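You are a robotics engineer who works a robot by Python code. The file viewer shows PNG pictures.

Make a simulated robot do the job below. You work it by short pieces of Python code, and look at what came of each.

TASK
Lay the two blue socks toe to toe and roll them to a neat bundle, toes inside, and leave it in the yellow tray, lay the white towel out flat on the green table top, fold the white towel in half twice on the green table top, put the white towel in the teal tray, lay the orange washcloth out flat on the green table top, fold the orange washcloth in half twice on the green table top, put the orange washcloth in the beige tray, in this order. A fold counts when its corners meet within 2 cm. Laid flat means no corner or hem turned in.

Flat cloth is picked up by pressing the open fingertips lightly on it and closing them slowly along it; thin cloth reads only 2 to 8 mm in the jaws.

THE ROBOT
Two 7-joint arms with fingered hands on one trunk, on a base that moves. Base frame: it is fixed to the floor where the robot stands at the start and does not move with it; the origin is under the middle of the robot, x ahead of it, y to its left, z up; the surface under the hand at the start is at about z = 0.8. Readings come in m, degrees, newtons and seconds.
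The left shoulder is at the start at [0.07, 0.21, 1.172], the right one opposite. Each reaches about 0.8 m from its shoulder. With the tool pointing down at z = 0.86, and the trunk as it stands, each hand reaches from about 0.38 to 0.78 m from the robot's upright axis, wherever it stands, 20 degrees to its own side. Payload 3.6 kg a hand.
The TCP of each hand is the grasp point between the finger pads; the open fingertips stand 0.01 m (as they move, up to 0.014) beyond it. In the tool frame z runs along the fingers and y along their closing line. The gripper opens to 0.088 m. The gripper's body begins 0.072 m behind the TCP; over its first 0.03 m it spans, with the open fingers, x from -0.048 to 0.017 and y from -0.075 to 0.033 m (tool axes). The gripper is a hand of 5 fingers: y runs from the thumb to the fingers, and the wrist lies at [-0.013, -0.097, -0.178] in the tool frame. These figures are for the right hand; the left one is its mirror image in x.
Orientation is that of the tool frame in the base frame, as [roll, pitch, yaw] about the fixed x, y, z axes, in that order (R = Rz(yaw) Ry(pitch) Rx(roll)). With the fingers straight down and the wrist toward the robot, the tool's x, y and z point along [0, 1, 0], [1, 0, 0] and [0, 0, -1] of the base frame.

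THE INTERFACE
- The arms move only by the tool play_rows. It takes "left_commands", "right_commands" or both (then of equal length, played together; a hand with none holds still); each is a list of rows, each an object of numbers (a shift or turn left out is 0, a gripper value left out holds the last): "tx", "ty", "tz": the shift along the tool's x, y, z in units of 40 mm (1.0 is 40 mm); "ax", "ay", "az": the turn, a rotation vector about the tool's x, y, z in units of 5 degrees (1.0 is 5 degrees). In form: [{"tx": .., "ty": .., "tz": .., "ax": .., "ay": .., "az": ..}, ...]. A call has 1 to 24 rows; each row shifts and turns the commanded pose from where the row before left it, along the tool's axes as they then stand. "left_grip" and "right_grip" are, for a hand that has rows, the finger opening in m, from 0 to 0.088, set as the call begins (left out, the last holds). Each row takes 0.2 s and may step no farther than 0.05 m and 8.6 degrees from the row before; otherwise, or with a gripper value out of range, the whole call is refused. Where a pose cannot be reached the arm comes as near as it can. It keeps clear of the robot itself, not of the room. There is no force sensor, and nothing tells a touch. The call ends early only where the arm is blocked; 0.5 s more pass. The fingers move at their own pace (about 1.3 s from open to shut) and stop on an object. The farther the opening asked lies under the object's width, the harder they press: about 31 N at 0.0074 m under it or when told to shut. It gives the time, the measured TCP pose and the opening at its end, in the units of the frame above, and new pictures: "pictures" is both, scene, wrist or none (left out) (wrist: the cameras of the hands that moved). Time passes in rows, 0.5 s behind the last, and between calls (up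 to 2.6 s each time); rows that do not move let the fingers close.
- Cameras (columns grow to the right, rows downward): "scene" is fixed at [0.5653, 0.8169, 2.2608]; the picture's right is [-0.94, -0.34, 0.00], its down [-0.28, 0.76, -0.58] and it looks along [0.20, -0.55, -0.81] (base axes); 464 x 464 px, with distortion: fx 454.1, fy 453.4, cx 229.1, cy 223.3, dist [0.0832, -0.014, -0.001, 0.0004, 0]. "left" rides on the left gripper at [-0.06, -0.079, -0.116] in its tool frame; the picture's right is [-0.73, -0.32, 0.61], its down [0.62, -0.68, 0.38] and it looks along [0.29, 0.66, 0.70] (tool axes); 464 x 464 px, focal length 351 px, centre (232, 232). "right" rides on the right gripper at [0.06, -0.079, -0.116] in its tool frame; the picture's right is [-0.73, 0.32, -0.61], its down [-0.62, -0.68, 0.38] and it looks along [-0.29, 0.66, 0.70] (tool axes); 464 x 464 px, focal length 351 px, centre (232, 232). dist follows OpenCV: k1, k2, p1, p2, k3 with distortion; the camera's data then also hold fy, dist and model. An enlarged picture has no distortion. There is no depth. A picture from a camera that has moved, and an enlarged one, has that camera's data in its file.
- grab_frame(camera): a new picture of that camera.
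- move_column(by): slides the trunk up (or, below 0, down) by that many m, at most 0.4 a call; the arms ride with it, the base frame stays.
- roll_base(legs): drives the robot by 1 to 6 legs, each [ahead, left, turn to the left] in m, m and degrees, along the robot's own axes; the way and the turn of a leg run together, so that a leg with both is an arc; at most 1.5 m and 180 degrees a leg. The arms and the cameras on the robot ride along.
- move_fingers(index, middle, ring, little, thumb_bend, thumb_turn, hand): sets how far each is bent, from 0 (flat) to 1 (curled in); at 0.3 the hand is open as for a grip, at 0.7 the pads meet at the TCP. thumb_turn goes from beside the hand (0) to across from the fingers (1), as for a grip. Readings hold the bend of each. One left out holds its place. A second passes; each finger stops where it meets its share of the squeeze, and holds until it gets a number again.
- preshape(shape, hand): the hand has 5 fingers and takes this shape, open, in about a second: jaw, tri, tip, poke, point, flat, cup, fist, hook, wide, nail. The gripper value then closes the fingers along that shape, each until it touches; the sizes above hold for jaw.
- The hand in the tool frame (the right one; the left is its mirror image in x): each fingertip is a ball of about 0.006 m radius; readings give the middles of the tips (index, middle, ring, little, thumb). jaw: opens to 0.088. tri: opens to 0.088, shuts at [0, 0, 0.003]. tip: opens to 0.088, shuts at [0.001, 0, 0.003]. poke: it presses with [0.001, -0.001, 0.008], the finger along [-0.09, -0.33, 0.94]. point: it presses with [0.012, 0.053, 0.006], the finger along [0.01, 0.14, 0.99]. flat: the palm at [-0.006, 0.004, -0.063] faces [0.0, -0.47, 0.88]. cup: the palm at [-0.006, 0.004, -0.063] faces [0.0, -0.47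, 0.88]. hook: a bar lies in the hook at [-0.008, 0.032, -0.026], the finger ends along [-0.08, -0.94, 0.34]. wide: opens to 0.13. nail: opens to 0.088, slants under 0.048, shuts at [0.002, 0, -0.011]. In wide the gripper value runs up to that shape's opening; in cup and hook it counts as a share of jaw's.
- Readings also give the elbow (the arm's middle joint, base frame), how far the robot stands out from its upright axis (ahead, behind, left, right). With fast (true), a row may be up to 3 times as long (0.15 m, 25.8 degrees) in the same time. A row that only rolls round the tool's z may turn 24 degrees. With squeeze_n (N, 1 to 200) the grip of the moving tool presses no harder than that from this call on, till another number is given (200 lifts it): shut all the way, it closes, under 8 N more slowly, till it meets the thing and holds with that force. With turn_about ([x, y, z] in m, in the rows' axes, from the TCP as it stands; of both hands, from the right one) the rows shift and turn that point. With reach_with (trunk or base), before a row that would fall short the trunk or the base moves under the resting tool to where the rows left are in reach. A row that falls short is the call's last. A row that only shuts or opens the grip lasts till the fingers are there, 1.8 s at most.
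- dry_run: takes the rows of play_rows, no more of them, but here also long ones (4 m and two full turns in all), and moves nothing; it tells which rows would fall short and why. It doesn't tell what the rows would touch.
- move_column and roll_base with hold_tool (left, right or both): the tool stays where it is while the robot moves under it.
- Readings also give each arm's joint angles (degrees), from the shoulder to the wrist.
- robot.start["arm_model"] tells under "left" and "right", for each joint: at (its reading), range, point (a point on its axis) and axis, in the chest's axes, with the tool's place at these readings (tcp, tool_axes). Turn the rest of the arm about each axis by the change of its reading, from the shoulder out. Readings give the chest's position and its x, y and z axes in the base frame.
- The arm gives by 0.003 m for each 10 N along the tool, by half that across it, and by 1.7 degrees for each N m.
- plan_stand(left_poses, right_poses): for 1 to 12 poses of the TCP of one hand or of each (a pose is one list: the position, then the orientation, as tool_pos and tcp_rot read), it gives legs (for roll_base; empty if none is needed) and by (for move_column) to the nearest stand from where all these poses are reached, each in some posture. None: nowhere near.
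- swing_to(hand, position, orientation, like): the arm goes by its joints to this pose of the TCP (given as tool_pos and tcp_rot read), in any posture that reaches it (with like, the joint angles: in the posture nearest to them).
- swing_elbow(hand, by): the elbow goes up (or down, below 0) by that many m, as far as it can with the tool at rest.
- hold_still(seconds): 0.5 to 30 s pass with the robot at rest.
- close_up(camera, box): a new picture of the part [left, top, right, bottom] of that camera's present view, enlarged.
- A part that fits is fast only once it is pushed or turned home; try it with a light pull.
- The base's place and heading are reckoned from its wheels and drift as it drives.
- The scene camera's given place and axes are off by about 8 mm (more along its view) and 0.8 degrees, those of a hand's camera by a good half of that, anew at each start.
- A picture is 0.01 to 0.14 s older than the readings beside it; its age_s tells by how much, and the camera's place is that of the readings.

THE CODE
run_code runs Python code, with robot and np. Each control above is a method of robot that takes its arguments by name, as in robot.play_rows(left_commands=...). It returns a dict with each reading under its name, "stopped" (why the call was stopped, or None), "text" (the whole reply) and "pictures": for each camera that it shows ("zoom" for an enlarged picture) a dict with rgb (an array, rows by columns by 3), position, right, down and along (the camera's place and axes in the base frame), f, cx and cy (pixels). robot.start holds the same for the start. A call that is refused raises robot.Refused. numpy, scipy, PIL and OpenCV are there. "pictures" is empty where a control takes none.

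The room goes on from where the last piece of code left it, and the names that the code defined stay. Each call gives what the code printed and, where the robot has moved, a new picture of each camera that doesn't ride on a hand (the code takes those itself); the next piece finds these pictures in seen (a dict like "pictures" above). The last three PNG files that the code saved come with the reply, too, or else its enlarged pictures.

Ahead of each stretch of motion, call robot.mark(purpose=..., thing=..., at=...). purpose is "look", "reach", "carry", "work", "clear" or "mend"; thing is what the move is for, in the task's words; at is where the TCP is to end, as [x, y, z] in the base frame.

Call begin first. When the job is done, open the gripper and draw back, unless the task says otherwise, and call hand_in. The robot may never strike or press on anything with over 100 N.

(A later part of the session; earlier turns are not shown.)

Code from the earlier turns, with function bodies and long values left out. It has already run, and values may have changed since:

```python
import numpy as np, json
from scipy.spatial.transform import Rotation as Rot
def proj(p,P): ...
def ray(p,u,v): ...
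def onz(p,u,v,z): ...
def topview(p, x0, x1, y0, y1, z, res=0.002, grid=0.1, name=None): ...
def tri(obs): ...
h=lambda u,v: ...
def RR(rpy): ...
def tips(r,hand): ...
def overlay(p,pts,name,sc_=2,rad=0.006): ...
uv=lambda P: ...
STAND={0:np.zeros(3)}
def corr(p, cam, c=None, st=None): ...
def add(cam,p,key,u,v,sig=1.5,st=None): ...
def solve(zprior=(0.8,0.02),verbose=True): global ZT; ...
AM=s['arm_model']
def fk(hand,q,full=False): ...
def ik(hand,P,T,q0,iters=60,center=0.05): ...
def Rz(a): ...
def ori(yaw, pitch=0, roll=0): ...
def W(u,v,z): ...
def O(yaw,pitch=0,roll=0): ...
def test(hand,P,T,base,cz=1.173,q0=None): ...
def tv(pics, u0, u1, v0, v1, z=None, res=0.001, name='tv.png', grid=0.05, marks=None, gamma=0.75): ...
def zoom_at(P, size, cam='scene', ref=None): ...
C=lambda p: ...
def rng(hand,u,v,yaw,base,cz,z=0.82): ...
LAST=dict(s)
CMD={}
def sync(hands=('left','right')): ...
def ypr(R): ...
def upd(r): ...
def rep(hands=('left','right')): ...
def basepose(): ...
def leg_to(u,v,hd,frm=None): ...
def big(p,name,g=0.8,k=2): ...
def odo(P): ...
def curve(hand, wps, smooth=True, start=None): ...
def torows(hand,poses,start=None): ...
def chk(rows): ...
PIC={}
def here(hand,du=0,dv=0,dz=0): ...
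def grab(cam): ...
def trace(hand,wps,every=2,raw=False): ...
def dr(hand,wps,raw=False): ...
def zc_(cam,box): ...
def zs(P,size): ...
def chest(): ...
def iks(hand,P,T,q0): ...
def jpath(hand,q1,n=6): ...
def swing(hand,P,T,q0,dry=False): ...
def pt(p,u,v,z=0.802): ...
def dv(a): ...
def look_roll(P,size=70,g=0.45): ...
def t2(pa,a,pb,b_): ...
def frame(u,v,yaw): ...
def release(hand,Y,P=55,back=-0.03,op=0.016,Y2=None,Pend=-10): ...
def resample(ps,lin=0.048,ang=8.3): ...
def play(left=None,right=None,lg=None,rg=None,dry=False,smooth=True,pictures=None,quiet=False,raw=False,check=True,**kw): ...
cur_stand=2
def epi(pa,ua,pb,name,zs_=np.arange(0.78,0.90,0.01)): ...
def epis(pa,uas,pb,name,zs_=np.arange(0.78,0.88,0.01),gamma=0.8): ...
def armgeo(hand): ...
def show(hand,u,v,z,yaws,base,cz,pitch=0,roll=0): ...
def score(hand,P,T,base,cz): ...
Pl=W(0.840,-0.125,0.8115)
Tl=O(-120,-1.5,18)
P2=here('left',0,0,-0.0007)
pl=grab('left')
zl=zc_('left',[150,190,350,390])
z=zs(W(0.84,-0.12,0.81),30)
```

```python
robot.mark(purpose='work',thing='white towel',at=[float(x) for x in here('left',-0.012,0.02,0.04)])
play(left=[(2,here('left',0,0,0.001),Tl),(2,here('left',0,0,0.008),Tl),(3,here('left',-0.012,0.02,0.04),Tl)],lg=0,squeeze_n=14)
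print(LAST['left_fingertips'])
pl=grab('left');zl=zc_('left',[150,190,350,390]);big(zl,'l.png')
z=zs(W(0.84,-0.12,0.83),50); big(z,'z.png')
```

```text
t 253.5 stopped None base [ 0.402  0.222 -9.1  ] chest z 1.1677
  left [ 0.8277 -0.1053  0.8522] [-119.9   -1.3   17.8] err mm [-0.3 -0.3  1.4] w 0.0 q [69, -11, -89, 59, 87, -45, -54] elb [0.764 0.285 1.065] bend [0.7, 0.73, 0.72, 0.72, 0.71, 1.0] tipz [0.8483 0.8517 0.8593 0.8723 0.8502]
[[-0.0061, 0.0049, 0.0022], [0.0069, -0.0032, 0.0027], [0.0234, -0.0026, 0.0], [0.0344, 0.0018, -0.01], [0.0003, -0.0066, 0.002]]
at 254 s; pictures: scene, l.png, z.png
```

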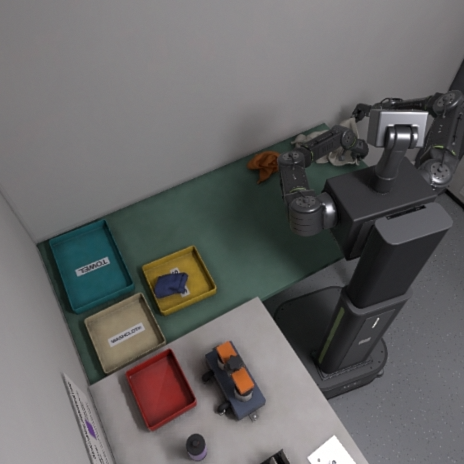

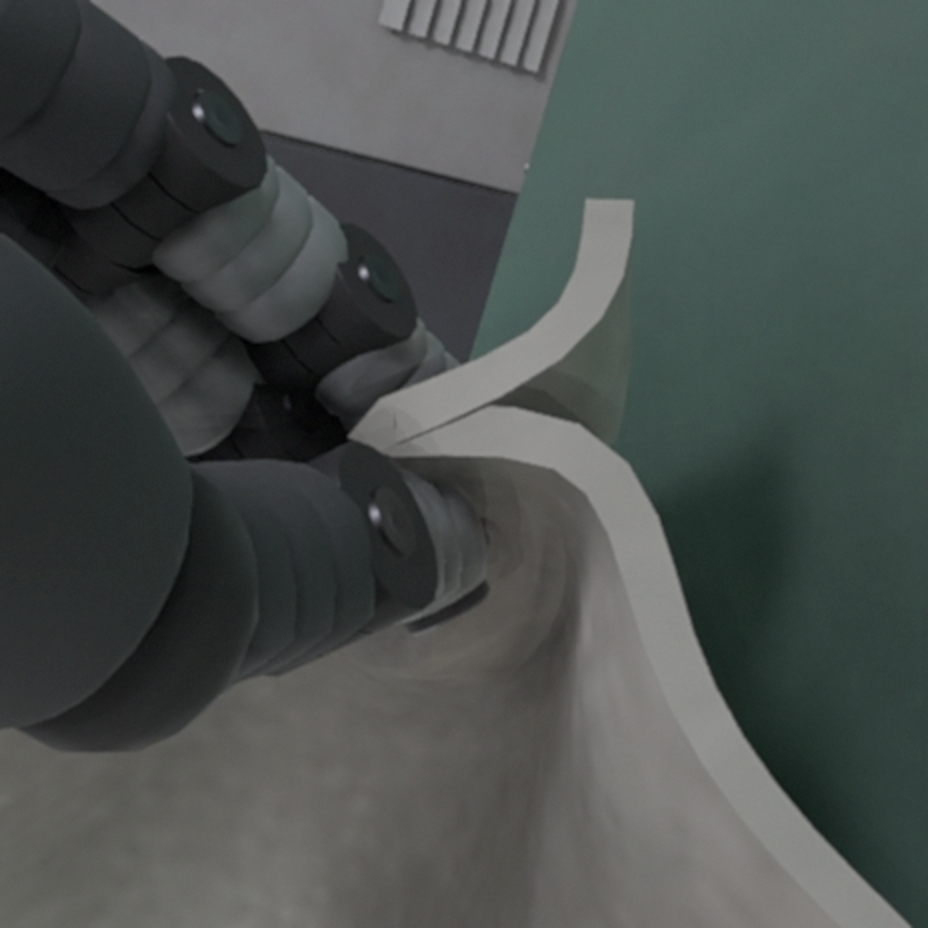

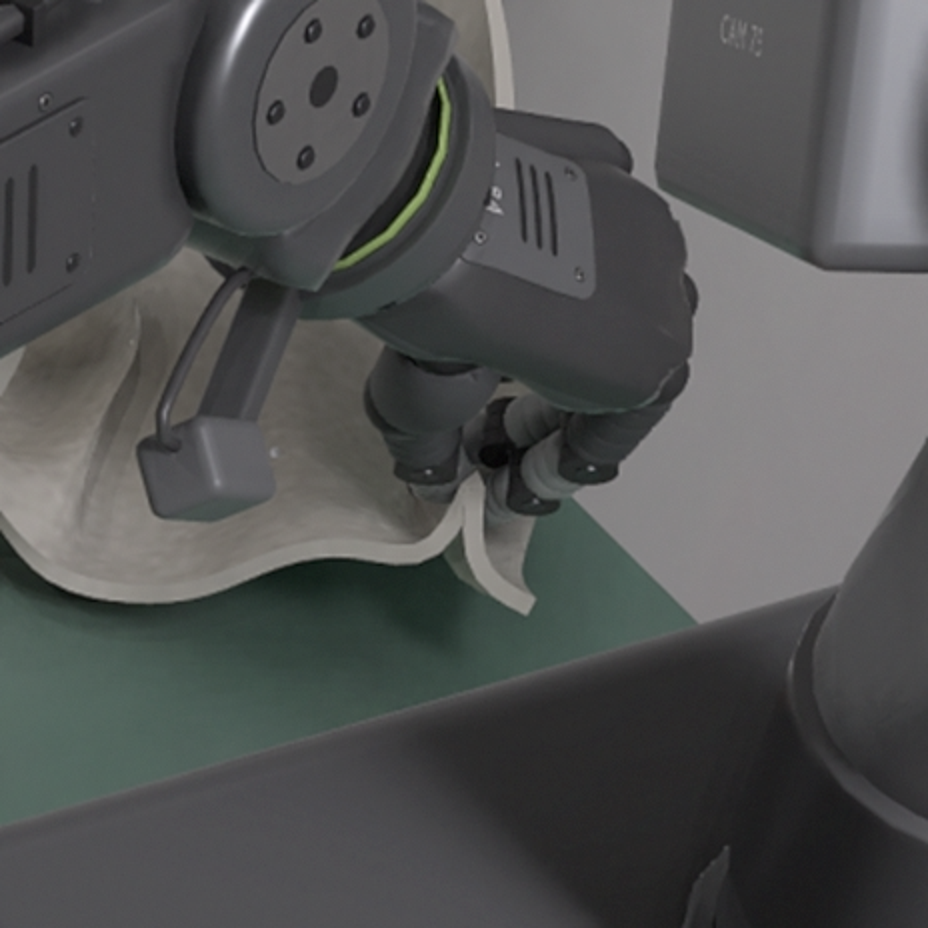

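```python
WL=[(4,W(0.785,-0.07,0.96),O(-105,-6,12)),(6,W(0.735,-0.03,1.13),O(-85,-12,0))]
WR=[(4,W(0.975,-0.155,0.97),O(-2,-12,15)),(6,W(0.945,-0.08,1.13),O(8,-20,0))]
print(dr('left',WL));print(dr('right',WR))
trace('left',WL,2);trace('right',WR,2)
play(left=WL,right=WR,dry=True)
```

```text
every row is in reach
right hand would fall short: row 2, 3, 4, 5, 6, 7, 8, 9, 10 (row 2: joint 3, 7 at its end (1 is at the shoulder); short by 0.011 m and 1.0 degrees; another posture of the arm reaches the last pose; with reach_with the robot looks for a place from which the row
2 [ 74.  -4. -88.  76.  79. -46. -31.] 0.0 0.0 elb [0.787 0.317 1.084] wr [0.817 0.027 1.073]
4 [ 79.   0. -86.  89.  75. -49. -11.] 0.0 0.0 elb [0.8   0.339 1.113] wr [0.793 0.047 1.126]
6 [ 86.   3. -84.  97.  75. -52.   4.] 0.0 0.0 elb [0.808 0.356 1.147] wr [0.773 0.067 1.178]
8 [ 93.   6. -82. 103.  77. -53.  19.] 0.0 0.0 elb [0.811 0.37  1.19 ] wr [0.754 0.086 1.23 ]
10 [102.   8. -80. 106.  82. -53.  31.] 0.0 0.0 elb [0.805 0.383 1.238] wr [0.736 0.102 1.284]
2 [ 112.   49. -147.   83.  -34.    3.  172.] 0.003 1.8 elb [ 0.608 -0.251  1.225] wr [ 0.852 -0.235  1.063]
3 [ 116.   50. -147.   86.  -37.    5.  172.] 0.005 3.6 elb [ 0.601 -0.253  1.236] wr [ 0.85  -0.231  1.085]
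4 [ 119.   50. -147.   88.  -39.    8.  172.] 0.008 5.4 elb [ 0.594 -0.254  1.248] wr [ 0.849 -0.226  1.108]
5 [ 123.   51. -147.   90.  -41.    9.  172.] 0.011 7.4 elb [ 0.585 -0.256  1.259] wr [ 0.846 -0.219  1.13 ]
6 [ 127.   52. -147.   92.  -43.   11.  172.] 0.013 9.2 elb [ 0.577 -0.256  1.27 ] wr [ 0.843 -0.212  1.155]
7 [ 131.   51. -147.   94.  -45.   13.  172.] 0.016 10.8 elb [ 0.57  -0.254  1.282] wr [ 0.84  -0.203  1.181]
8 [ 135.   51. -147.   96.  -46.   15.  172.] 0.017 12.1 elb [ 0.563 -0.251  1.295] wr [ 0.837 -0.193  1.208]
9 [ 139.   50. -147.   97.  -46.   18.  172.] 0.019 13.2 elb [ 0.557 -0.247  1.31 ] wr [ 0.833 -0.182  1.237]
10 [ 143.   49. -147.   98.  -47.   20.  172.] 0.02 13.9 elb [ 0.55  -0.24   1.325] wr [ 0.829 -0.169  1.268]
10 rows: right hand would fall short: row 2, 3, 4, 5, 6, 7, 8, 9, 10 (row 2: joint 3, 7 at its end (1 is at the shoulder); short by 0.011 m and 1.0 degrees; another posture of the arm reaches the last pose; with reach_with the robot looks for a place from which the rows are in reach)
at 254 s; pictures: scene
```

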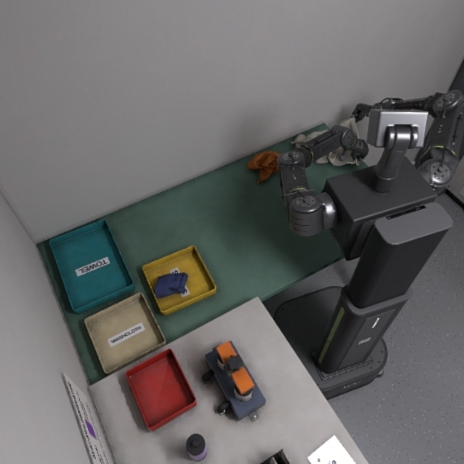

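```python
for mid in [(-10,0,15),(-10,5,10),(-15,0,10),(-15,-5,5),(-20,0,15),(-5,0,20),(-10,0,0),(-5,5,10)]:
    for end in [(8,-10,0),(15,-15,0)]:
        WR=[(4,W(0.975,-0.155,0.97),O(*mid)),(6,W(0.945,-0.08,1.13),O(*end))]
        print(mid,end,dr('right',WR)[:140])
WR=[(4,W(0.975,-0.155,0.97),O(-10,0,10)),(6,W(0.945,-0.08,1.13),O(8,-10,0))]
trace('right',WR,1)
```

```text
(-10, 0, 15) (8, -10, 0) right hand would fall short: row 2, 3, 4, 5, 6, 7, 8, 9, 10 (row 2: joint 3, 7 at its end (1 is at the shoulder); short by 0.028 m and 3.0 d
(-10, 0, 15) (15, -15, 0) right hand would fall short: row 2, 3, 4, 5, 6, 7, 8, 10 (row 2: joint 3, 7 at its end (1 is at the shoulder); short by 0.028 m and 3.0 degr
(-10, 5, 10) (8, -10, 0) right hand would fall short: row 1, 2, 3, 4, 5, 6, 7, 8, 9, 10 (row 1: joint 3, 7 at its end (1 is at the shoulder); short by 0.007 m and 1.
(-10, 5, 10) (15, -15, 0) right hand would fall short: row 1, 2, 3, 4, 5, 6, 7, 8, 10 (row 1: joint 3, 7 at its end (1 is at the shoulder); short by 0.007 m and 1.0 d
(-15, 0, 10) (8, -10, 0) right hand would fall short: row 1, 2, 3, 4, 5, 6, 7, 8, 10 (row 1: joint 3, 7 at its end (1 is at the shoulder); short by 0.01 m and 2.0 de
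(-15, 0, 10) (15, -15, 0) right hand would fall short: row 1, 2, 3, 4, 7 (row 1: joint 3, 7 at its end (1 is at the shoulder); short by 0.01 m and 2.0 degrees; anothe
(-15, -5, 5) (8, -10, 0) right hand would fall short: row 1, 2, 3, 4 (row 1: joint 3 at its end (1 is at the shoulder); short by 0.016 m and 3.0 degrees; another pos
(-15, -5, 5) (15, -15, 0) right hand would fall short: row 1, 2, 3, 4 (row 1: joint 3 at its end (1 is at the shoulder); short by 0.016 m and 3.0 degrees; another pos
(-20, 0, 15) (8, -10, 0) right hand would fall short: row 1, 2, 3, 4, 5, 6, 7, 8, 10 (row 1: joint 3 at its end (1 is at the shoulder); short by 0.015 m and 2.0 degr
(-20, 0, 15) (15, -15, 0) right hand would fall short: row 1, 2, 3, 4, 6 (row 1: joint 3 at its end (1 is at the shoulder); short by 0.015 m and 2.0 degrees; another 
(-5, 0, 20) (8, -10, 0) right hand would fall short: row 3, 4, 5, 6, 7, 8, 9, 10 (row 3: joint 3, 7 at its end (1 is at the shoulder); short by 0.028 m and 3.0 degr
(-5, 0, 20) (15, -15, 0) right hand would fall short: row 3, 4, 5, 6, 7, 8, 9, 10 (row 3: joint 3, 7 at its end (1 is at the shoulder); short by 0.028 m and 3.0 degr
(-10, 0, 0) (8, -10, 0) right hand would fall short: row 1, 2, 3, 4, 7 (row 1: joint 3 at its end (1 is at the shoulder); short by 0.022 m and 5.0 degrees; another 
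(-10, 0, 0) (15, -15, 0) right hand would fall short: row 1, 2, 3, 4 (row 1: joint 3 at its end (1 is at the shoulder); short by 0.022 m and 5.0 degrees; another pos
(-5, 5, 10) (8, -10, 0) right hand would fall short: row 2, 3, 4, 5, 6, 7, 8, 9, 10 (row 2: joint 3, 7 at its end (1 is at the shoulder); short by 0.028 m and 5.0 d
(-5, 5, 10) (15, -15, 0) right hand would fall short: row 2, 3, 4, 5, 6, 7, 8, 9 (row 2: joint 3, 7 at its end (1 is at the shoulder); short by 0.028 m and 5.0 degre
1 [  98.   54. -125.   79.   90.  -16.   40.] 0.0 0.0 elb [ 0.599 -0.263  1.179] wr [ 0.861 -0.236  1.051]
2 [  93.   57. -111.   83.   80.  -29.   42.] 0.0 0.0 elb [ 0.59  -0.269  1.168] wr [ 0.865 -0.218  1.081]
3 [  92.   57. -103.   86.   77.  -40.   43.] 0.0 0.0 elb [ 0.589 -0.269  1.167] wr [ 0.868 -0.199  1.112]
4 [ 93.  56. -98.  88.  75. -49.  43.] 0.0 0.0 elb [ 0.594 -0.266  1.172] wr [ 0.872 -0.181  1.143]
5 [ 93.  57. -95.  92.  74. -52.  42.] 0.0 0.0 elb [ 0.589 -0.269  1.176] wr [ 0.863 -0.168  1.166]
6 [ 95.  58. -93.  96.  73. -54.  41.] 0.0 0.0 elb [ 0.586 -0.271  1.182] wr [ 0.855 -0.156  1.189]
7 [ 97.  58. -91.  99.  73. -56.  40.] 0.0 0.0 elb [ 0.584 -0.271  1.189] wr [ 0.846 -0.144  1.213]
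8 [100.  58. -90. 101.  74. -58.  39.] 0.0 0.0 elb [ 0.583 -0.271  1.199] wr [ 0.838 -0.133  1.237]
9 [103.  57. -90. 103.  75. -60.  37.] 0.0 0.0 elb [ 0.582 -0.269  1.211] wr [ 0.83  -0.121  1.262]
10 [108.  57. -91. 104.  77. -61.  35.] 0.0 0.0 elb [ 0.582 -0.267  1.225] wr [ 0.822 -0.11   1.288]
at 254 s; pictures: scene
```

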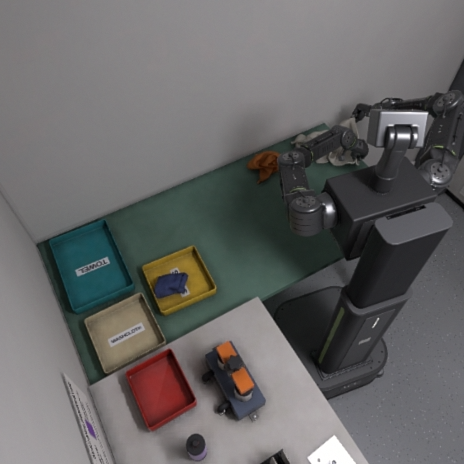

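```python
Pn=W(0.985,-0.185,0.93);Tn=O(-8,-4,12)
swing('right',Pn,Tn,[88,55,-105,83,70,-30,50],dry=True)
```

```text
[ 82.  57. -91.  82.  75. -40.  35.] 2.2887833992611187e-16 1.7340892494244615e-14 [ 0.586 -0.269  1.14 ]
0.0 [ 0.993 -0.205  0.882] [-10.  -10.2  22.2] elb [ 0.622 -0.246  1.199]
0.2 [ 1.01  -0.197  0.891] [-10.8 -13.9  20. ] elb [ 0.618 -0.25   1.184]
0.4 [ 1.017 -0.194  0.899] [-12.4 -14.3  17.4] elb [ 0.612 -0.255  1.171]
0.6 [ 1.013 -0.192  0.907] [-13.3 -12.1  14.8] elb [ 0.605 -0.26   1.159]
0.8 [ 1.002 -0.19   0.916] [-12.1  -8.2  12.9] elb [ 0.596 -0.264  1.149]
1.0 [ 0.985 -0.185  0.93 ] [-8. -4. 12.] elb [ 0.586 -0.269  1.14 ]
at 254 s; pictures: none, as the robot has not moved
```

```python
robot.mark(purpose='work',thing='white towel',at=[float(x) for x in W(0.945,-0.08,1.13)])
swing('right',Pn,Tn,[88,55,-105,83,70,-30,50])
WL=[(4,W(0.785,-0.075,0.98),O(-105,-6,12)),(5,W(0.738,-0.03,1.13),O(-85,-12,0))]
WR=[(4,W(0.972,-0.145,1.0),O(-2,-10,8)),(5,W(0.945,-0.08,1.13),O(8,-20,0))]
play(left=WL,right=WR,pictures='wrist')
z=zs(W(0.88,-0.05,1.0),150); big(z,'z.png');big(PIC['left'],'l.png');big(PIC['right'],'r.png')
```

```text
Traceback (most recent call last):
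  File "code129", line 2, in <module>
    swing('right',Pn,Tn,[88,55,-105,83,70,-30,50])
    ~~~~~^^^^^^^^^^^^^^^^^^^^^^^^^^^^^^^^^^^^^^^^^
  File "code33", line 5, in swing
    r=upd(robot.swing_to(hand=hand,position=[float(x) for x in P],orientation=[float(x) for x in Rot.from_matrix(T).as_euler('xyz',degrees=True)],like=[float(x) for x in q]))
          ~~~~~~~~~~~~~~^^^^^^^^^^^^^^^^^^^^^^^^^^^^^^^^^^^^^^^^^^^^^^^^^^^^^^^^^^^^^^^^^^^^^^^^^^^^^^^^^^^^^^^^^^^^^^^^^^^^^^^^^^^^^^^^^^^^^^^^^^^^^^^^^^^^^^^^^^^^^^^^^^^^^
Refused: it found no way there; nothing moved
at 254 s; pictures: scene
```

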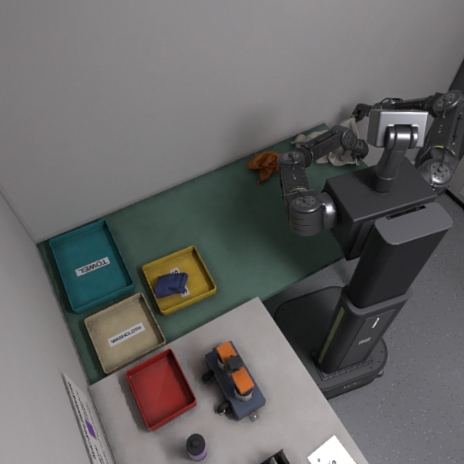

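```python
def nullpath(hand,sign,n=60,step=2.0):
    Rb,c=chest();q=np.array(LAST[hand+'_joint angles'],float);P,T,_,_=fk(hand,q,True);prev=None
    lo,hi=np.array(AM[hand]['range']).T
    for i in range(n):
        p,t,pts,axs=fk(hand,q,True)
        J=np.r_[np.cross(axs,p-pts).T,0.2*axs.T];nv=np.linalg.svd(J)[2][-1]
        if prev is None:
            dz=fk(hand,q+nv,True)[2][3][2]-pts[3][2];nv*=np.sign(dz)*sign
        elif nv@prev<0:nv=-nv
        prev=nv;q=q+nv*step
        p,t,pts,axs=fk(hand,q,True);J=np.r_[np.cross(axs,p-pts).T,0.2*axs.T]
        q+=np.degrees(np.linalg.pinv(J)@np.r_[P-p,0.2*Rot.from_matrix(T@t.T).as_rotvec()])
        if i%10==9:print(q.round(0),uv(c+Rb@pts[3]))
nullpath('right',-1,n=140)
def wristq(P,T):
    return iks('right',P,T,LAST['right_joint angles'])[0].round(0)
for o in [(-18,-10,30),(-18,-4,28),(-14,0,30),(-20,-12,34),(-10,-2,30),(-10,0,26),(-20,-5,24),(-6,-2,28)]:
    print(o,dr('right',[(2,W(0.993,-0.2,0.89),O(*o))])[:110])
```

```text
[ 104.   48. -144.   75.   19.    3.  122.] [ 0.62  -0.248  1.196]
[ 103.   48. -143.   75.    5.    3.  135.] [ 0.618 -0.249  1.193]
[ 102.   49. -141.   75.  -10.    3.  149.] [ 0.616 -0.251  1.191]
[ 102.   50. -140.   75.  -24.    3.  163.] [ 0.614 -0.252  1.188]
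[ 101.   50. -138.   75.  -39.    4.  176.] [ 0.612 -0.254  1.185]
[  99.   51. -135.   75.  -54.    5.  189.] [ 0.609 -0.257  1.18 ]
[  96.   53. -129.   75.  -68.    7.  201.] [ 0.603 -0.261  1.171]
[  90.   55. -118.   75.  -81.   12.  208.] [ 0.594 -0.266  1.154]
[  81.   57. -104.   75.  -90.   17.  210.] [ 0.585 -0.269  1.131]
[ 72.  58. -89.  75. -96.  23. 209.] [ 0.576 -0.269  1.108]
[  62.   57.  -73.   75. -101.   28.  207.] [ 0.57  -0.266  1.084]
[  52.   55.  -58.   75. -106.   34.  204.] [ 0.566 -0.259  1.059]
[  44.   50.  -43.   75. -112.   40.  200.] [ 0.563 -0.247  1.031]
[  38.   44.  -28.   75. -118.   47.  196.] [ 0.565 -0.228  1.003]
(-18, -10, 30) every row is in reach
(-18, -4, 28) every row is in reach
(-14, 0, 30) every row is in reach
(-20, -12, 34) every row is in reach
(-10, -2, 30) every row is in reach
(-10, 0, 26) every row is in reach
(-20, -5, 24) right hand would fall short: row 2 (row 2: joint 3 at its end (1 is at the shoulder); short by 0.005 m and 4.0
(-6, -2, 28) every row is in reach
at 254 s; pictures: scene
```

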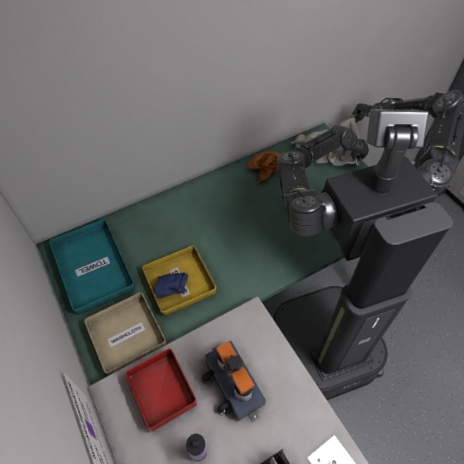

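```python
def fkw(hand,q):
    Rb,c=chest();q0=np.array(LAST[hand+'_joint angles'],float)
    P0,T0,_,_=fk(hand,q0,True);P,T,_,_=fk(hand,np.array(q,float),True)
    return CMD[hand][0]+Rb@(P-P0),Rb@T@T0.T@Rb.T@CMD[hand][1]
q0=np.array(LAST['right_joint angles'])
for dj in (-12,-18,-25):
    q=q0.copy();q[5]+=dj;P1,T1=fkw('right',q);print(uv(P1),ypr(T1))
    y=ypr(T1)
    for mid in [(-12,-2,15),(-5,-2,15)]:
        WR=[(3,W(0.99,-0.195,0.9),T1),(4,W(0.972,-0.145,1.0),O(*mid)),(5,W(0.945,-0.08,1.13),O(8,-15,0))]
        print(dj,mid,dr('right',WR)[:150])
```

```text
[ 0.997 -0.247  0.872] [-18.9 -11.   14.3]
-12 (-12, -2, 15) every row is in reach
-12 (-5, -2, 15) every row is in reach
[ 0.995 -0.268  0.871] [-23.3 -11.9  10.6]
-18 (-12, -2, 15) every row is in reach
-18 (-5, -2, 15) every row is in reach
[ 0.991 -0.292  0.872] [-28.4 -13.3   6.3]
-25 (-12, -2, 15) every row is in reach
-25 (-5, -2, 15) every row is in reach
at 254 s; pictures: scene
```

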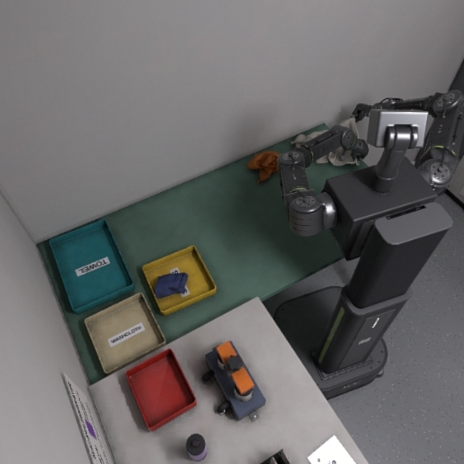

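```python
robot.mark(purpose='work',thing='white towel',at=[float(x) for x in W(0.945,-0.08,1.13)])
WL=[(3,W(0.812,-0.093,0.89),O(-116,-3,16)),(4,W(0.78,-0.068,0.99),O(-104,-6,11)),(5,W(0.738,-0.03,1.13),O(-85,-12,0))]
WR=[(3,W(0.99,-0.195,0.905),O(-23,-12,10.6)),(4,W(0.972,-0.145,1.0),O(-10,-4,13)),(5,W(0.945,-0.08,1.13),O(8,-15,0))]
play(left=WL,right=WR,pictures='wrist')
z=zs(W(0.88,-0.05,1.0),150); big(z,'z.png');big(PIC['left'],'l.png');big(PIC['right'],'r.png')
```

```text
t 257.0 stopped None base [ 0.402  0.222 -9.1  ] chest z 1.1717
  left [ 0.7369 -0.0313  1.1304] [-85.2 -11.9   0.3] err mm [-1.1 -1.3  0.4] w 0.0 q [95, 7, -74, 106, 77, -61, 29] elb [0.807 0.374 1.209] bend [0.7, 0.73, 0.72, 0.72, 0.71, 1.0] tipz [1.1292 1.1271 1.13   1.14   1.1271]
  right [ 0.9446 -0.081   1.1334] [  8.3 -15.1   0.4] err mm [-0.4 -1.   3.4] w 0.0001 q [128, 57, -118, 108, 78, -45, 42] elb [ 0.552 -0.265  1.276] bend [0.7, 0.71, 0.72, 0.72, 0.69, 1.0] tipz [1.1299 1.1291 1.1338 1.1429 1.1284]
at 257 s; pictures: scene, z.png, l.png, r.png
```

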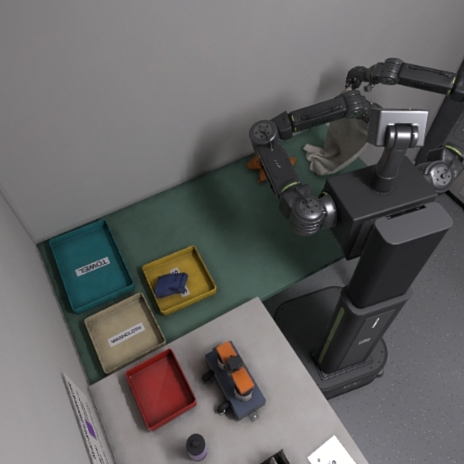

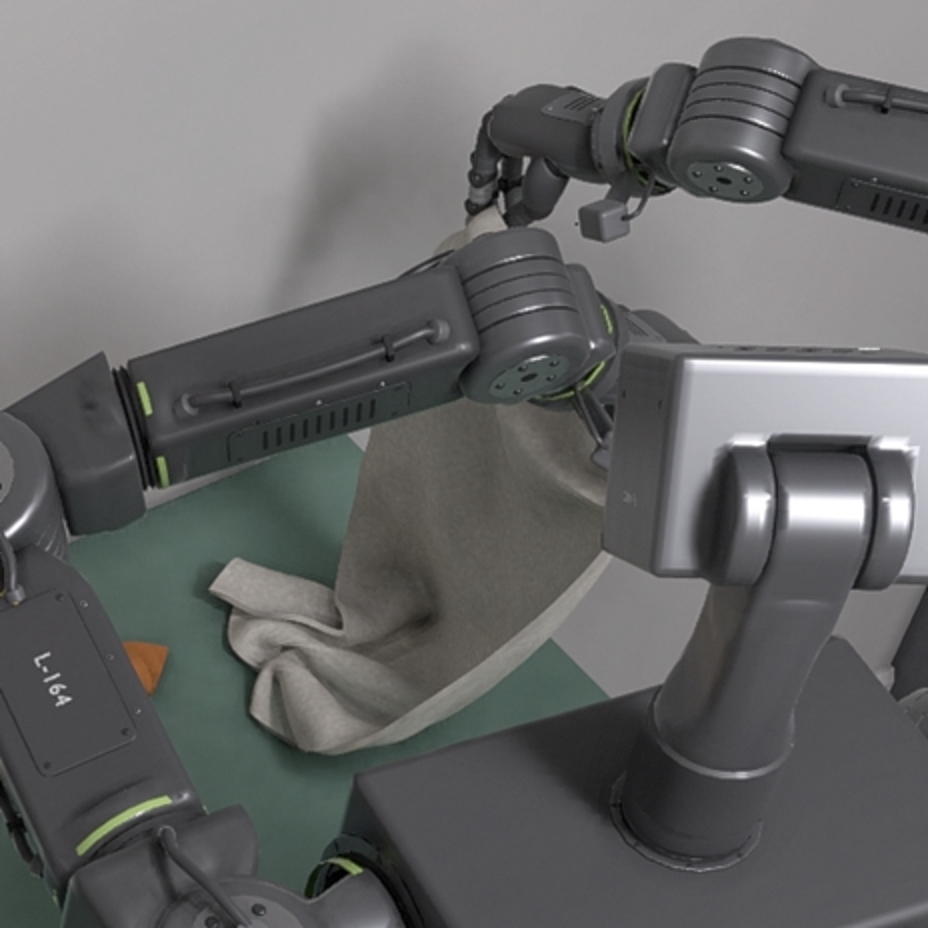

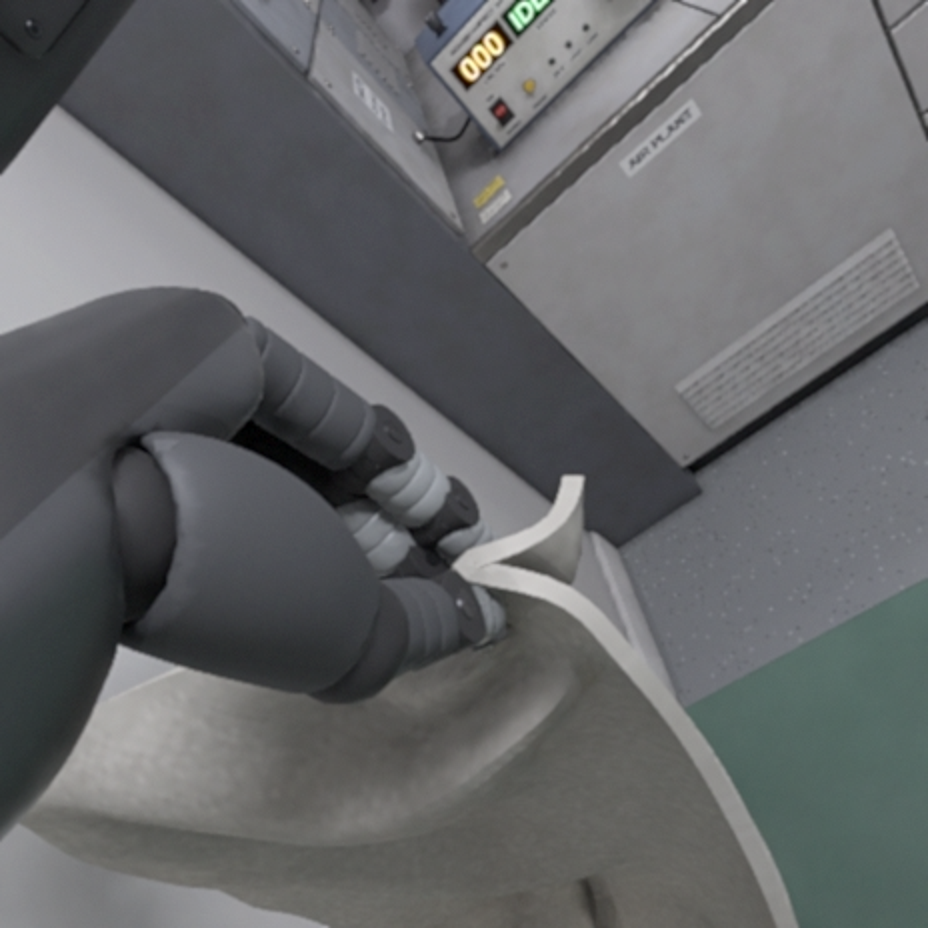

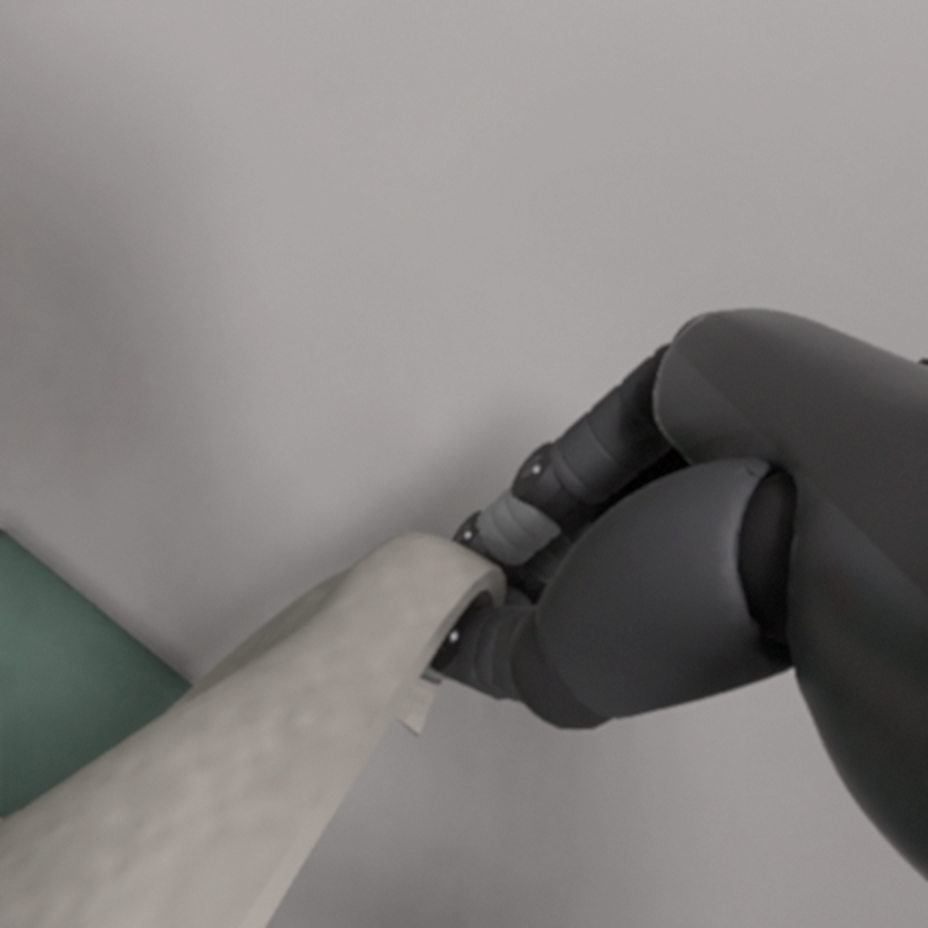

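```python
robot.mark(purpose='work',thing='white towel',at=[float(x) for x in here('right',0,0,0.22)])
r=upd(robot.move_column(by=0.22));sync();rep()
z=zs(W(0.86,-0.05,1.05),170); big(z,'z.png');big(grab('left'),'l.png');big(grab('right'),'r.png')
```

```text
t 260.3 stopped None base [ 0.402  0.222 -9.1  ] chest z 1.3872
  left [ 0.7385 -0.032   1.3479] [-85.2 -11.9   0.2] err mm [0. 0. 0.] w 0.0 q [96, 7, -74, 106, 78, -60, 29] elb [0.808 0.379 1.424] bend [0.7, 0.73, 0.72, 0.72, 0.71, 1.0] tipz [1.3467 1.3446 1.3474 1.3575 1.3446]
  right [ 0.945  -0.0811  1.3521] [  8.3 -15.1   0.4] err mm [0. 0. 0.] w 0.0001 q [129, 56, -120, 108, 79, -44, 42] elb [ 0.554 -0.263  1.495] bend [0.7, 0.71, 0.72, 0.72, 0.69, 1.0] tipz [1.3486 1.3478 1.3525 1.3616 1.3471]
at 261 s; pictures: scene, z.png, l.png, r.png
```

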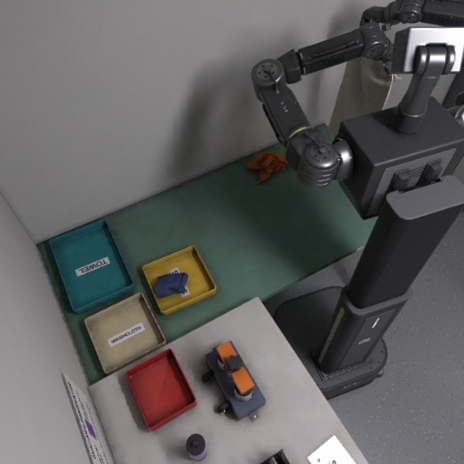

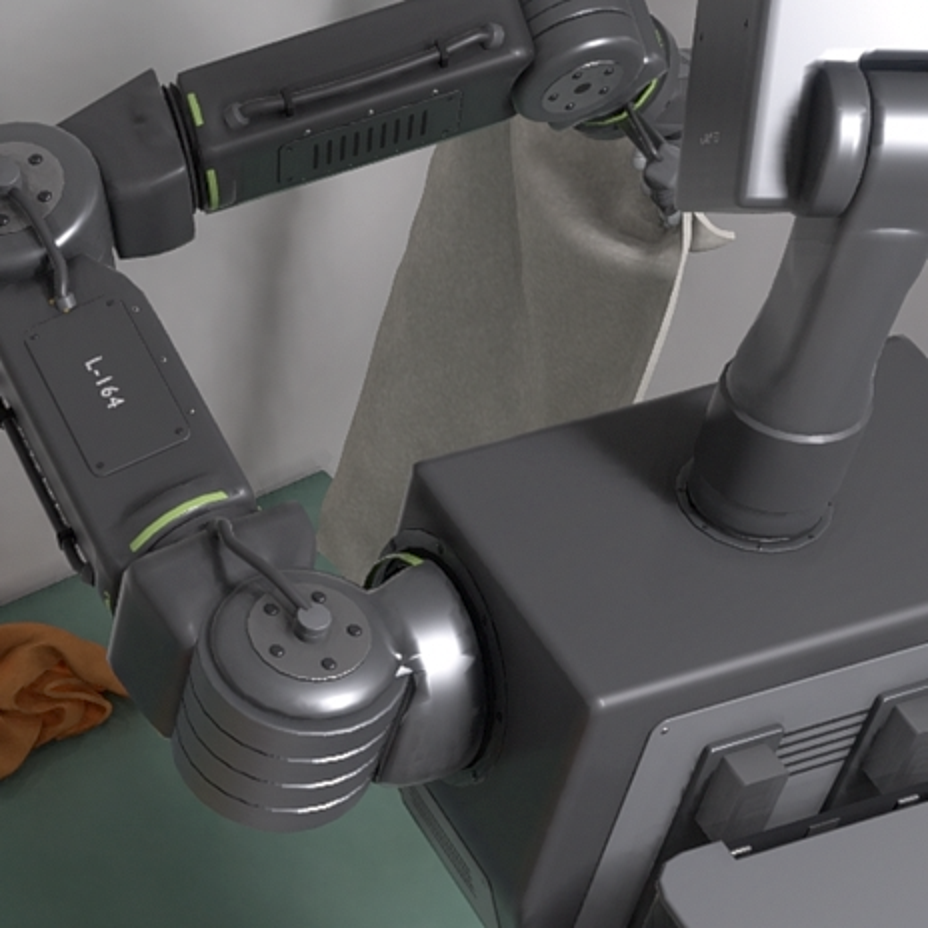

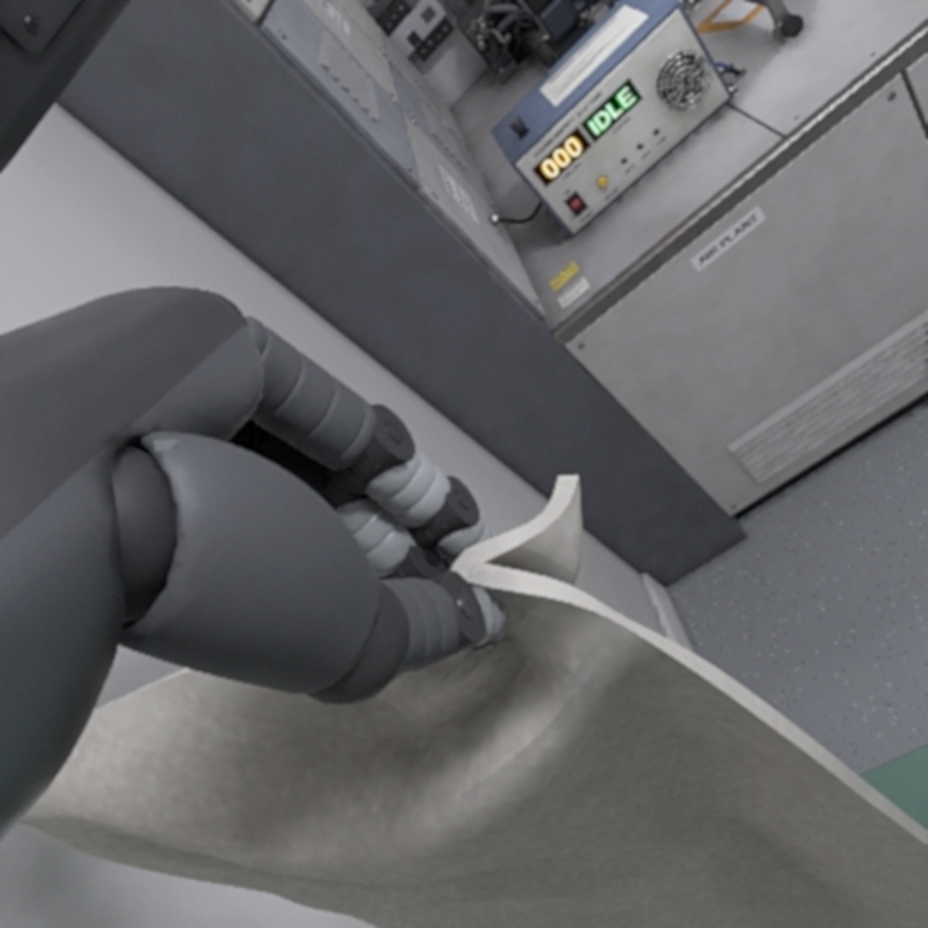

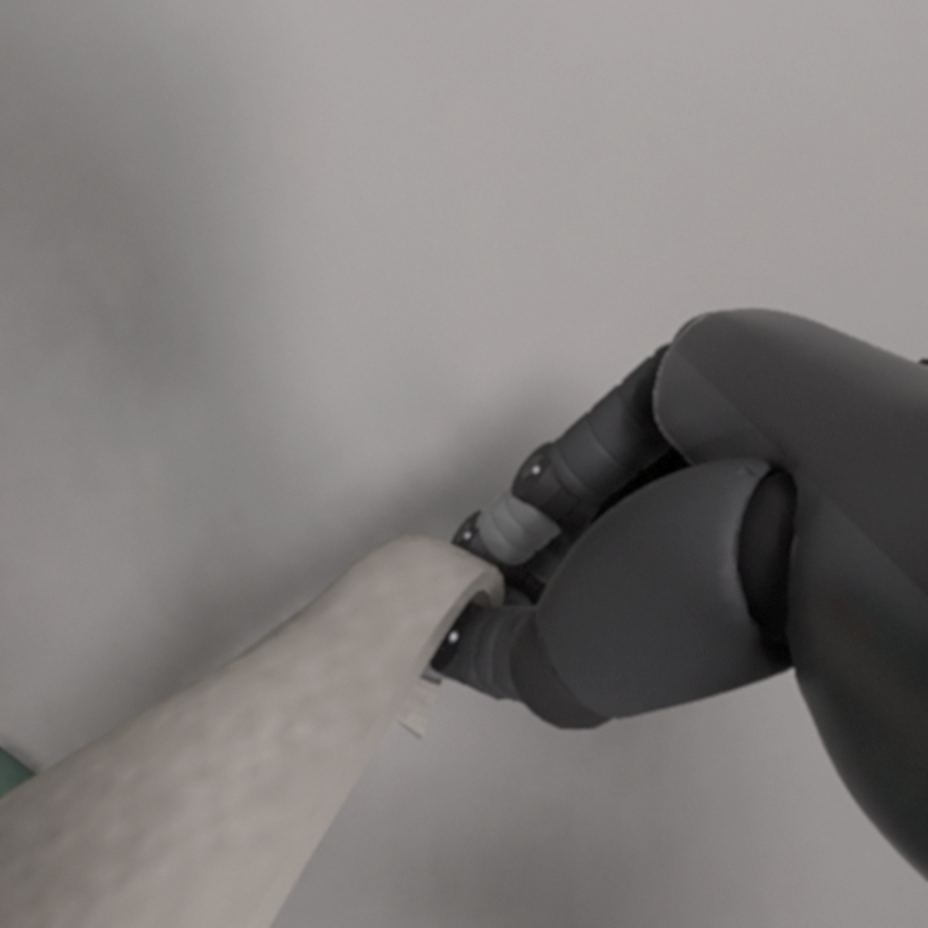

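```python
for zz in (0.80,0.85,0.88,0.9,0.92,0.95): print(zz,pt(z,318,548,zz))
for zz in (1.3,1.33,1.35): print('near tail',zz,pt(z,733,236,zz),pt(z,688,225,zz))
for zz in (1.1,1.15,1.2): print('near edge',zz,pt(z,640,400,zz),'far edge',pt(z,400,270,zz))
print(STAND.keys() if hasattr(STAND,'keys') else STAND,cur_stand, leg_to(0.28,0.19,15))
```

```text
0.8 [ 1.036 -0.098]
0.85 [ 0.997 -0.061]
0.88 [ 0.974 -0.038]
0.9 [ 0.958 -0.023]
0.92 [ 0.943 -0.008]
0.95 [0.92  0.014]
near tail 1.3 [ 0.744 -0.093] [ 0.765 -0.077]
near tail 1.33 [ 0.718 -0.059] [ 0.738 -0.043]
near tail 1.35 [ 0.7   -0.036] [ 0.72  -0.021]
near edge 1.1 [ 0.813 -0.148] far edge [ 1.005 -0.089]
near edge 1.15 [ 0.774 -0.099] far edge [ 0.958 -0.042]
near edge 1.2 [ 0.735 -0.049] far edge [0.91  0.004]
dict_keys([0, 1, 2]) 2 [-0.12413732311863541, -0.025467206089867248, 24.1]
at 261 s; pictures: none, as the robot has not moved
```

```python
robot.mark(purpose='carry',thing='white towel',at=[float(x) for x in W(0.90,0.135,1.352)])
r=upd(robot.roll_base(legs=[leg_to(0.28,0.19,15)]));sync();STAND[3]=STAND[2].copy();cur_stand=3;rep()
z=zs(W(0.8,0.12,1.05),170); big(z,'z.png');big(grab('left'),'l.png');big(grab('right'),'r.png')
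```

```text
t 263.6 stopped None base [ 0.281  0.188 14.3  ] chest z 1.387
  left [0.6848 0.0919 1.3502] [-61.8 -11.9   0.4] err mm [0. 0. 0.] w 0.0 q [96, 7, -74, 106, 78, -60, 29] elb [0.589 0.496 1.428] bend [0.7, 0.73, 0.72, 0.72, 0.71, 1.0] tipz [1.349  1.3469 1.3498 1.3599 1.3468]
  right [0.8947 0.1271 1.3543] [ 31.8 -15.4   0.4] err mm [0. 0. 0.] w 0.0001 q [130, 56, -119, 108, 79, -44, 42] elb [ 0.605 -0.194  1.499] bend [0.7, 0.71, 0.72, 0.72, 0.69, 1.0] tipz [1.3508 1.35   1.3547 1.3638 1.3493]
at 265 s; pictures: scene, z.png, l.png, r.png
```

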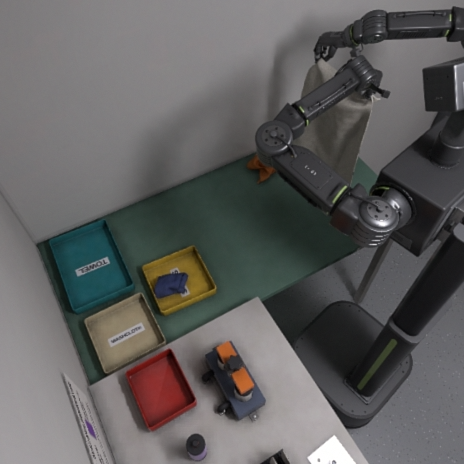

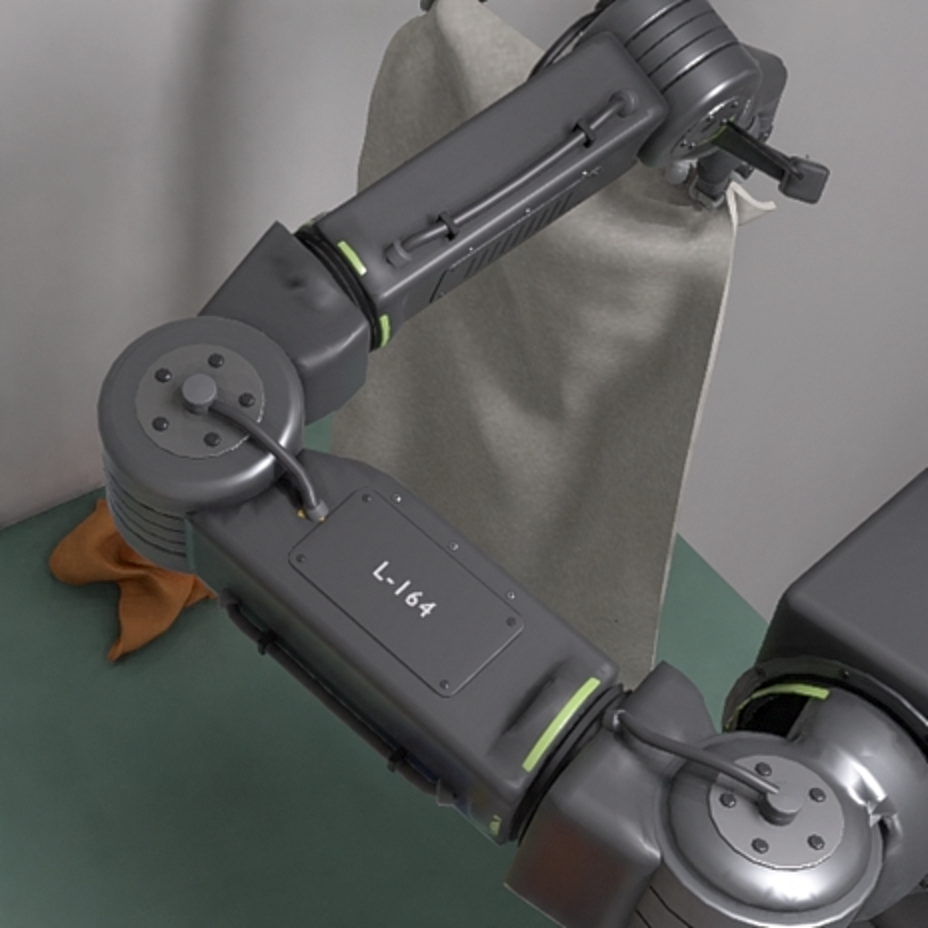

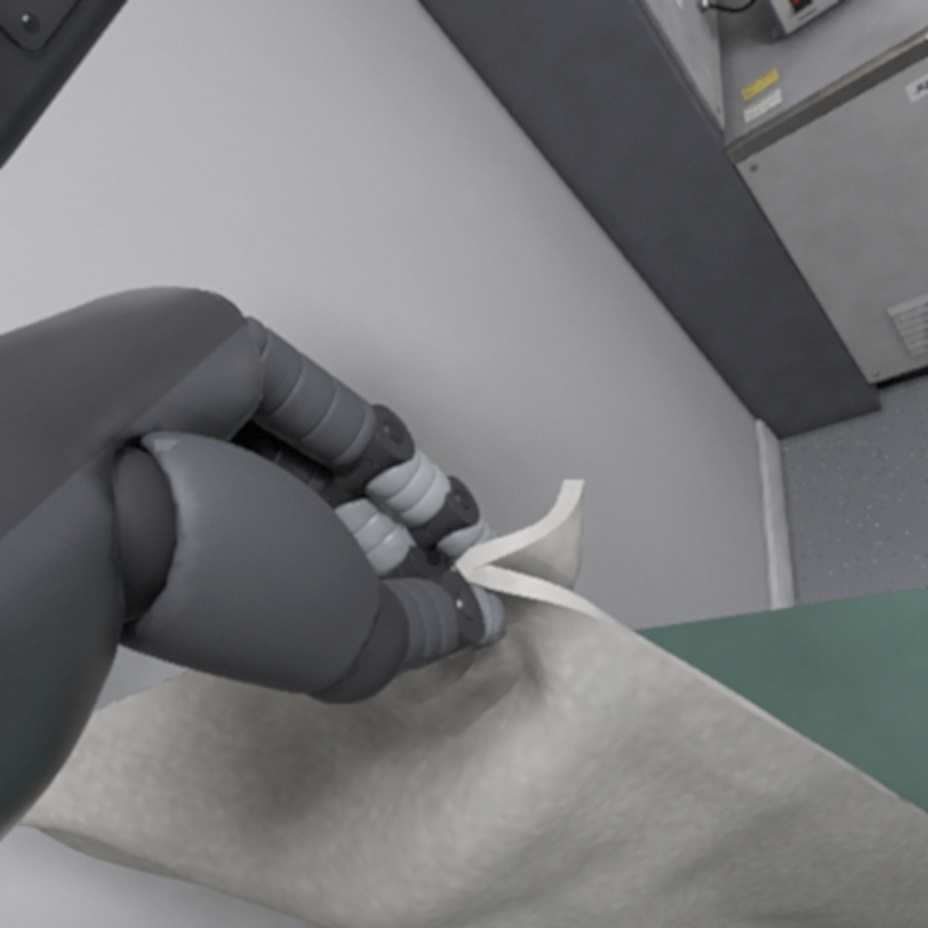

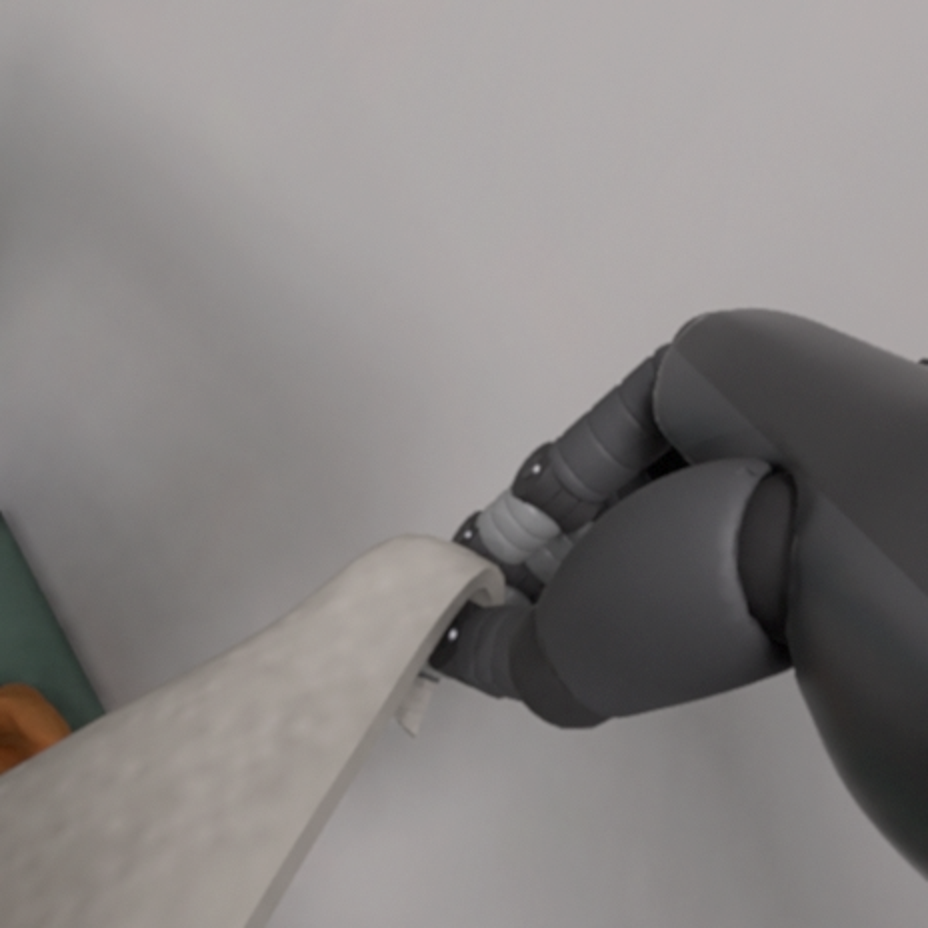

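```python
uL,uR=0.615,0.838
path=[(7,0.40,1.35),(4,0.505,1.335),(3,0.475,1.28),(4,0.37,1.19),(5,0.24,1.08)]
oL=[O(-70,-12),O(-75,-10),O(-75,-10),O(-75,-8),O(-72,-5)]
oR=[O(40,-20),O(45,-22),O(45,-22),O(42,-18),O(36,-15)]
WL=[(n,W(uL+(0.01 if i==0 else 0),v,z),o) for i,((n,v,z),o) in enumerate(zip(path,oL))]
WR=[(n,W(uR+(0.008 if i==0 else 0),v,z),o) for i,((n,v,z),o) in enumerate(zip(path,oR))]
play(left=WL,right=WR,dry=True)
trace('left',WL,4);trace('right',WR,4)
```

```text
24 rows: every row is in reach
4 [ 96.  46. -73. 125. 105. -56.   1.] 0.0 0.0 elb [0.469 0.661 1.422] wr [0.602 0.413 1.504]
8 [ 93.  69. -70. 119. 128. -68. -33.] 0.0 0.0 elb [0.36  0.711 1.403] wr [0.591 0.562 1.504]
12 [ 98.  75. -82. 112. 134. -73. -51.] 0.0 0.0 elb [0.326 0.716 1.406] wr [0.594 0.626 1.481]
16 [ 86.  71. -84. 124. 121. -57. -44.] 0.0 0.0 elb [0.352 0.713 1.381] wr [0.595 0.551 1.397]
20 [ 75.  53. -89. 129.  87. -44. -16.] 0.0 0.0 elb [0.435 0.679 1.333] wr [0.594 0.434 1.311]
4 [110.  35. -97. 103.  63. -55.  59.] 0.0 0.0 elb [ 0.679 -0.085  1.477] wr [0.75  0.199 1.492]
8 [106.  13. -94.  86.  58. -54.  62.] 0.0 0.0 elb [0.693 0.034 1.47 ] wr [0.736 0.323 1.481]
12 [100.   2. -91.  74.  53. -51.  58.] 0.0 0.0 elb [0.688 0.092 1.438] wr [0.736 0.381 1.451]
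16 [ 89.  15. -92.  91.  40. -53.  65.] 0.0 0.0 elb [0.705 0.024 1.383] wr [0.737 0.315 1.37 ]
20 [ 77.  33. -92. 105.  29. -53.  67.] 0.0 0.0 elb [ 0.69  -0.071  1.325] wr [0.735 0.216 1.288]
at 267 s; pictures: scene
```

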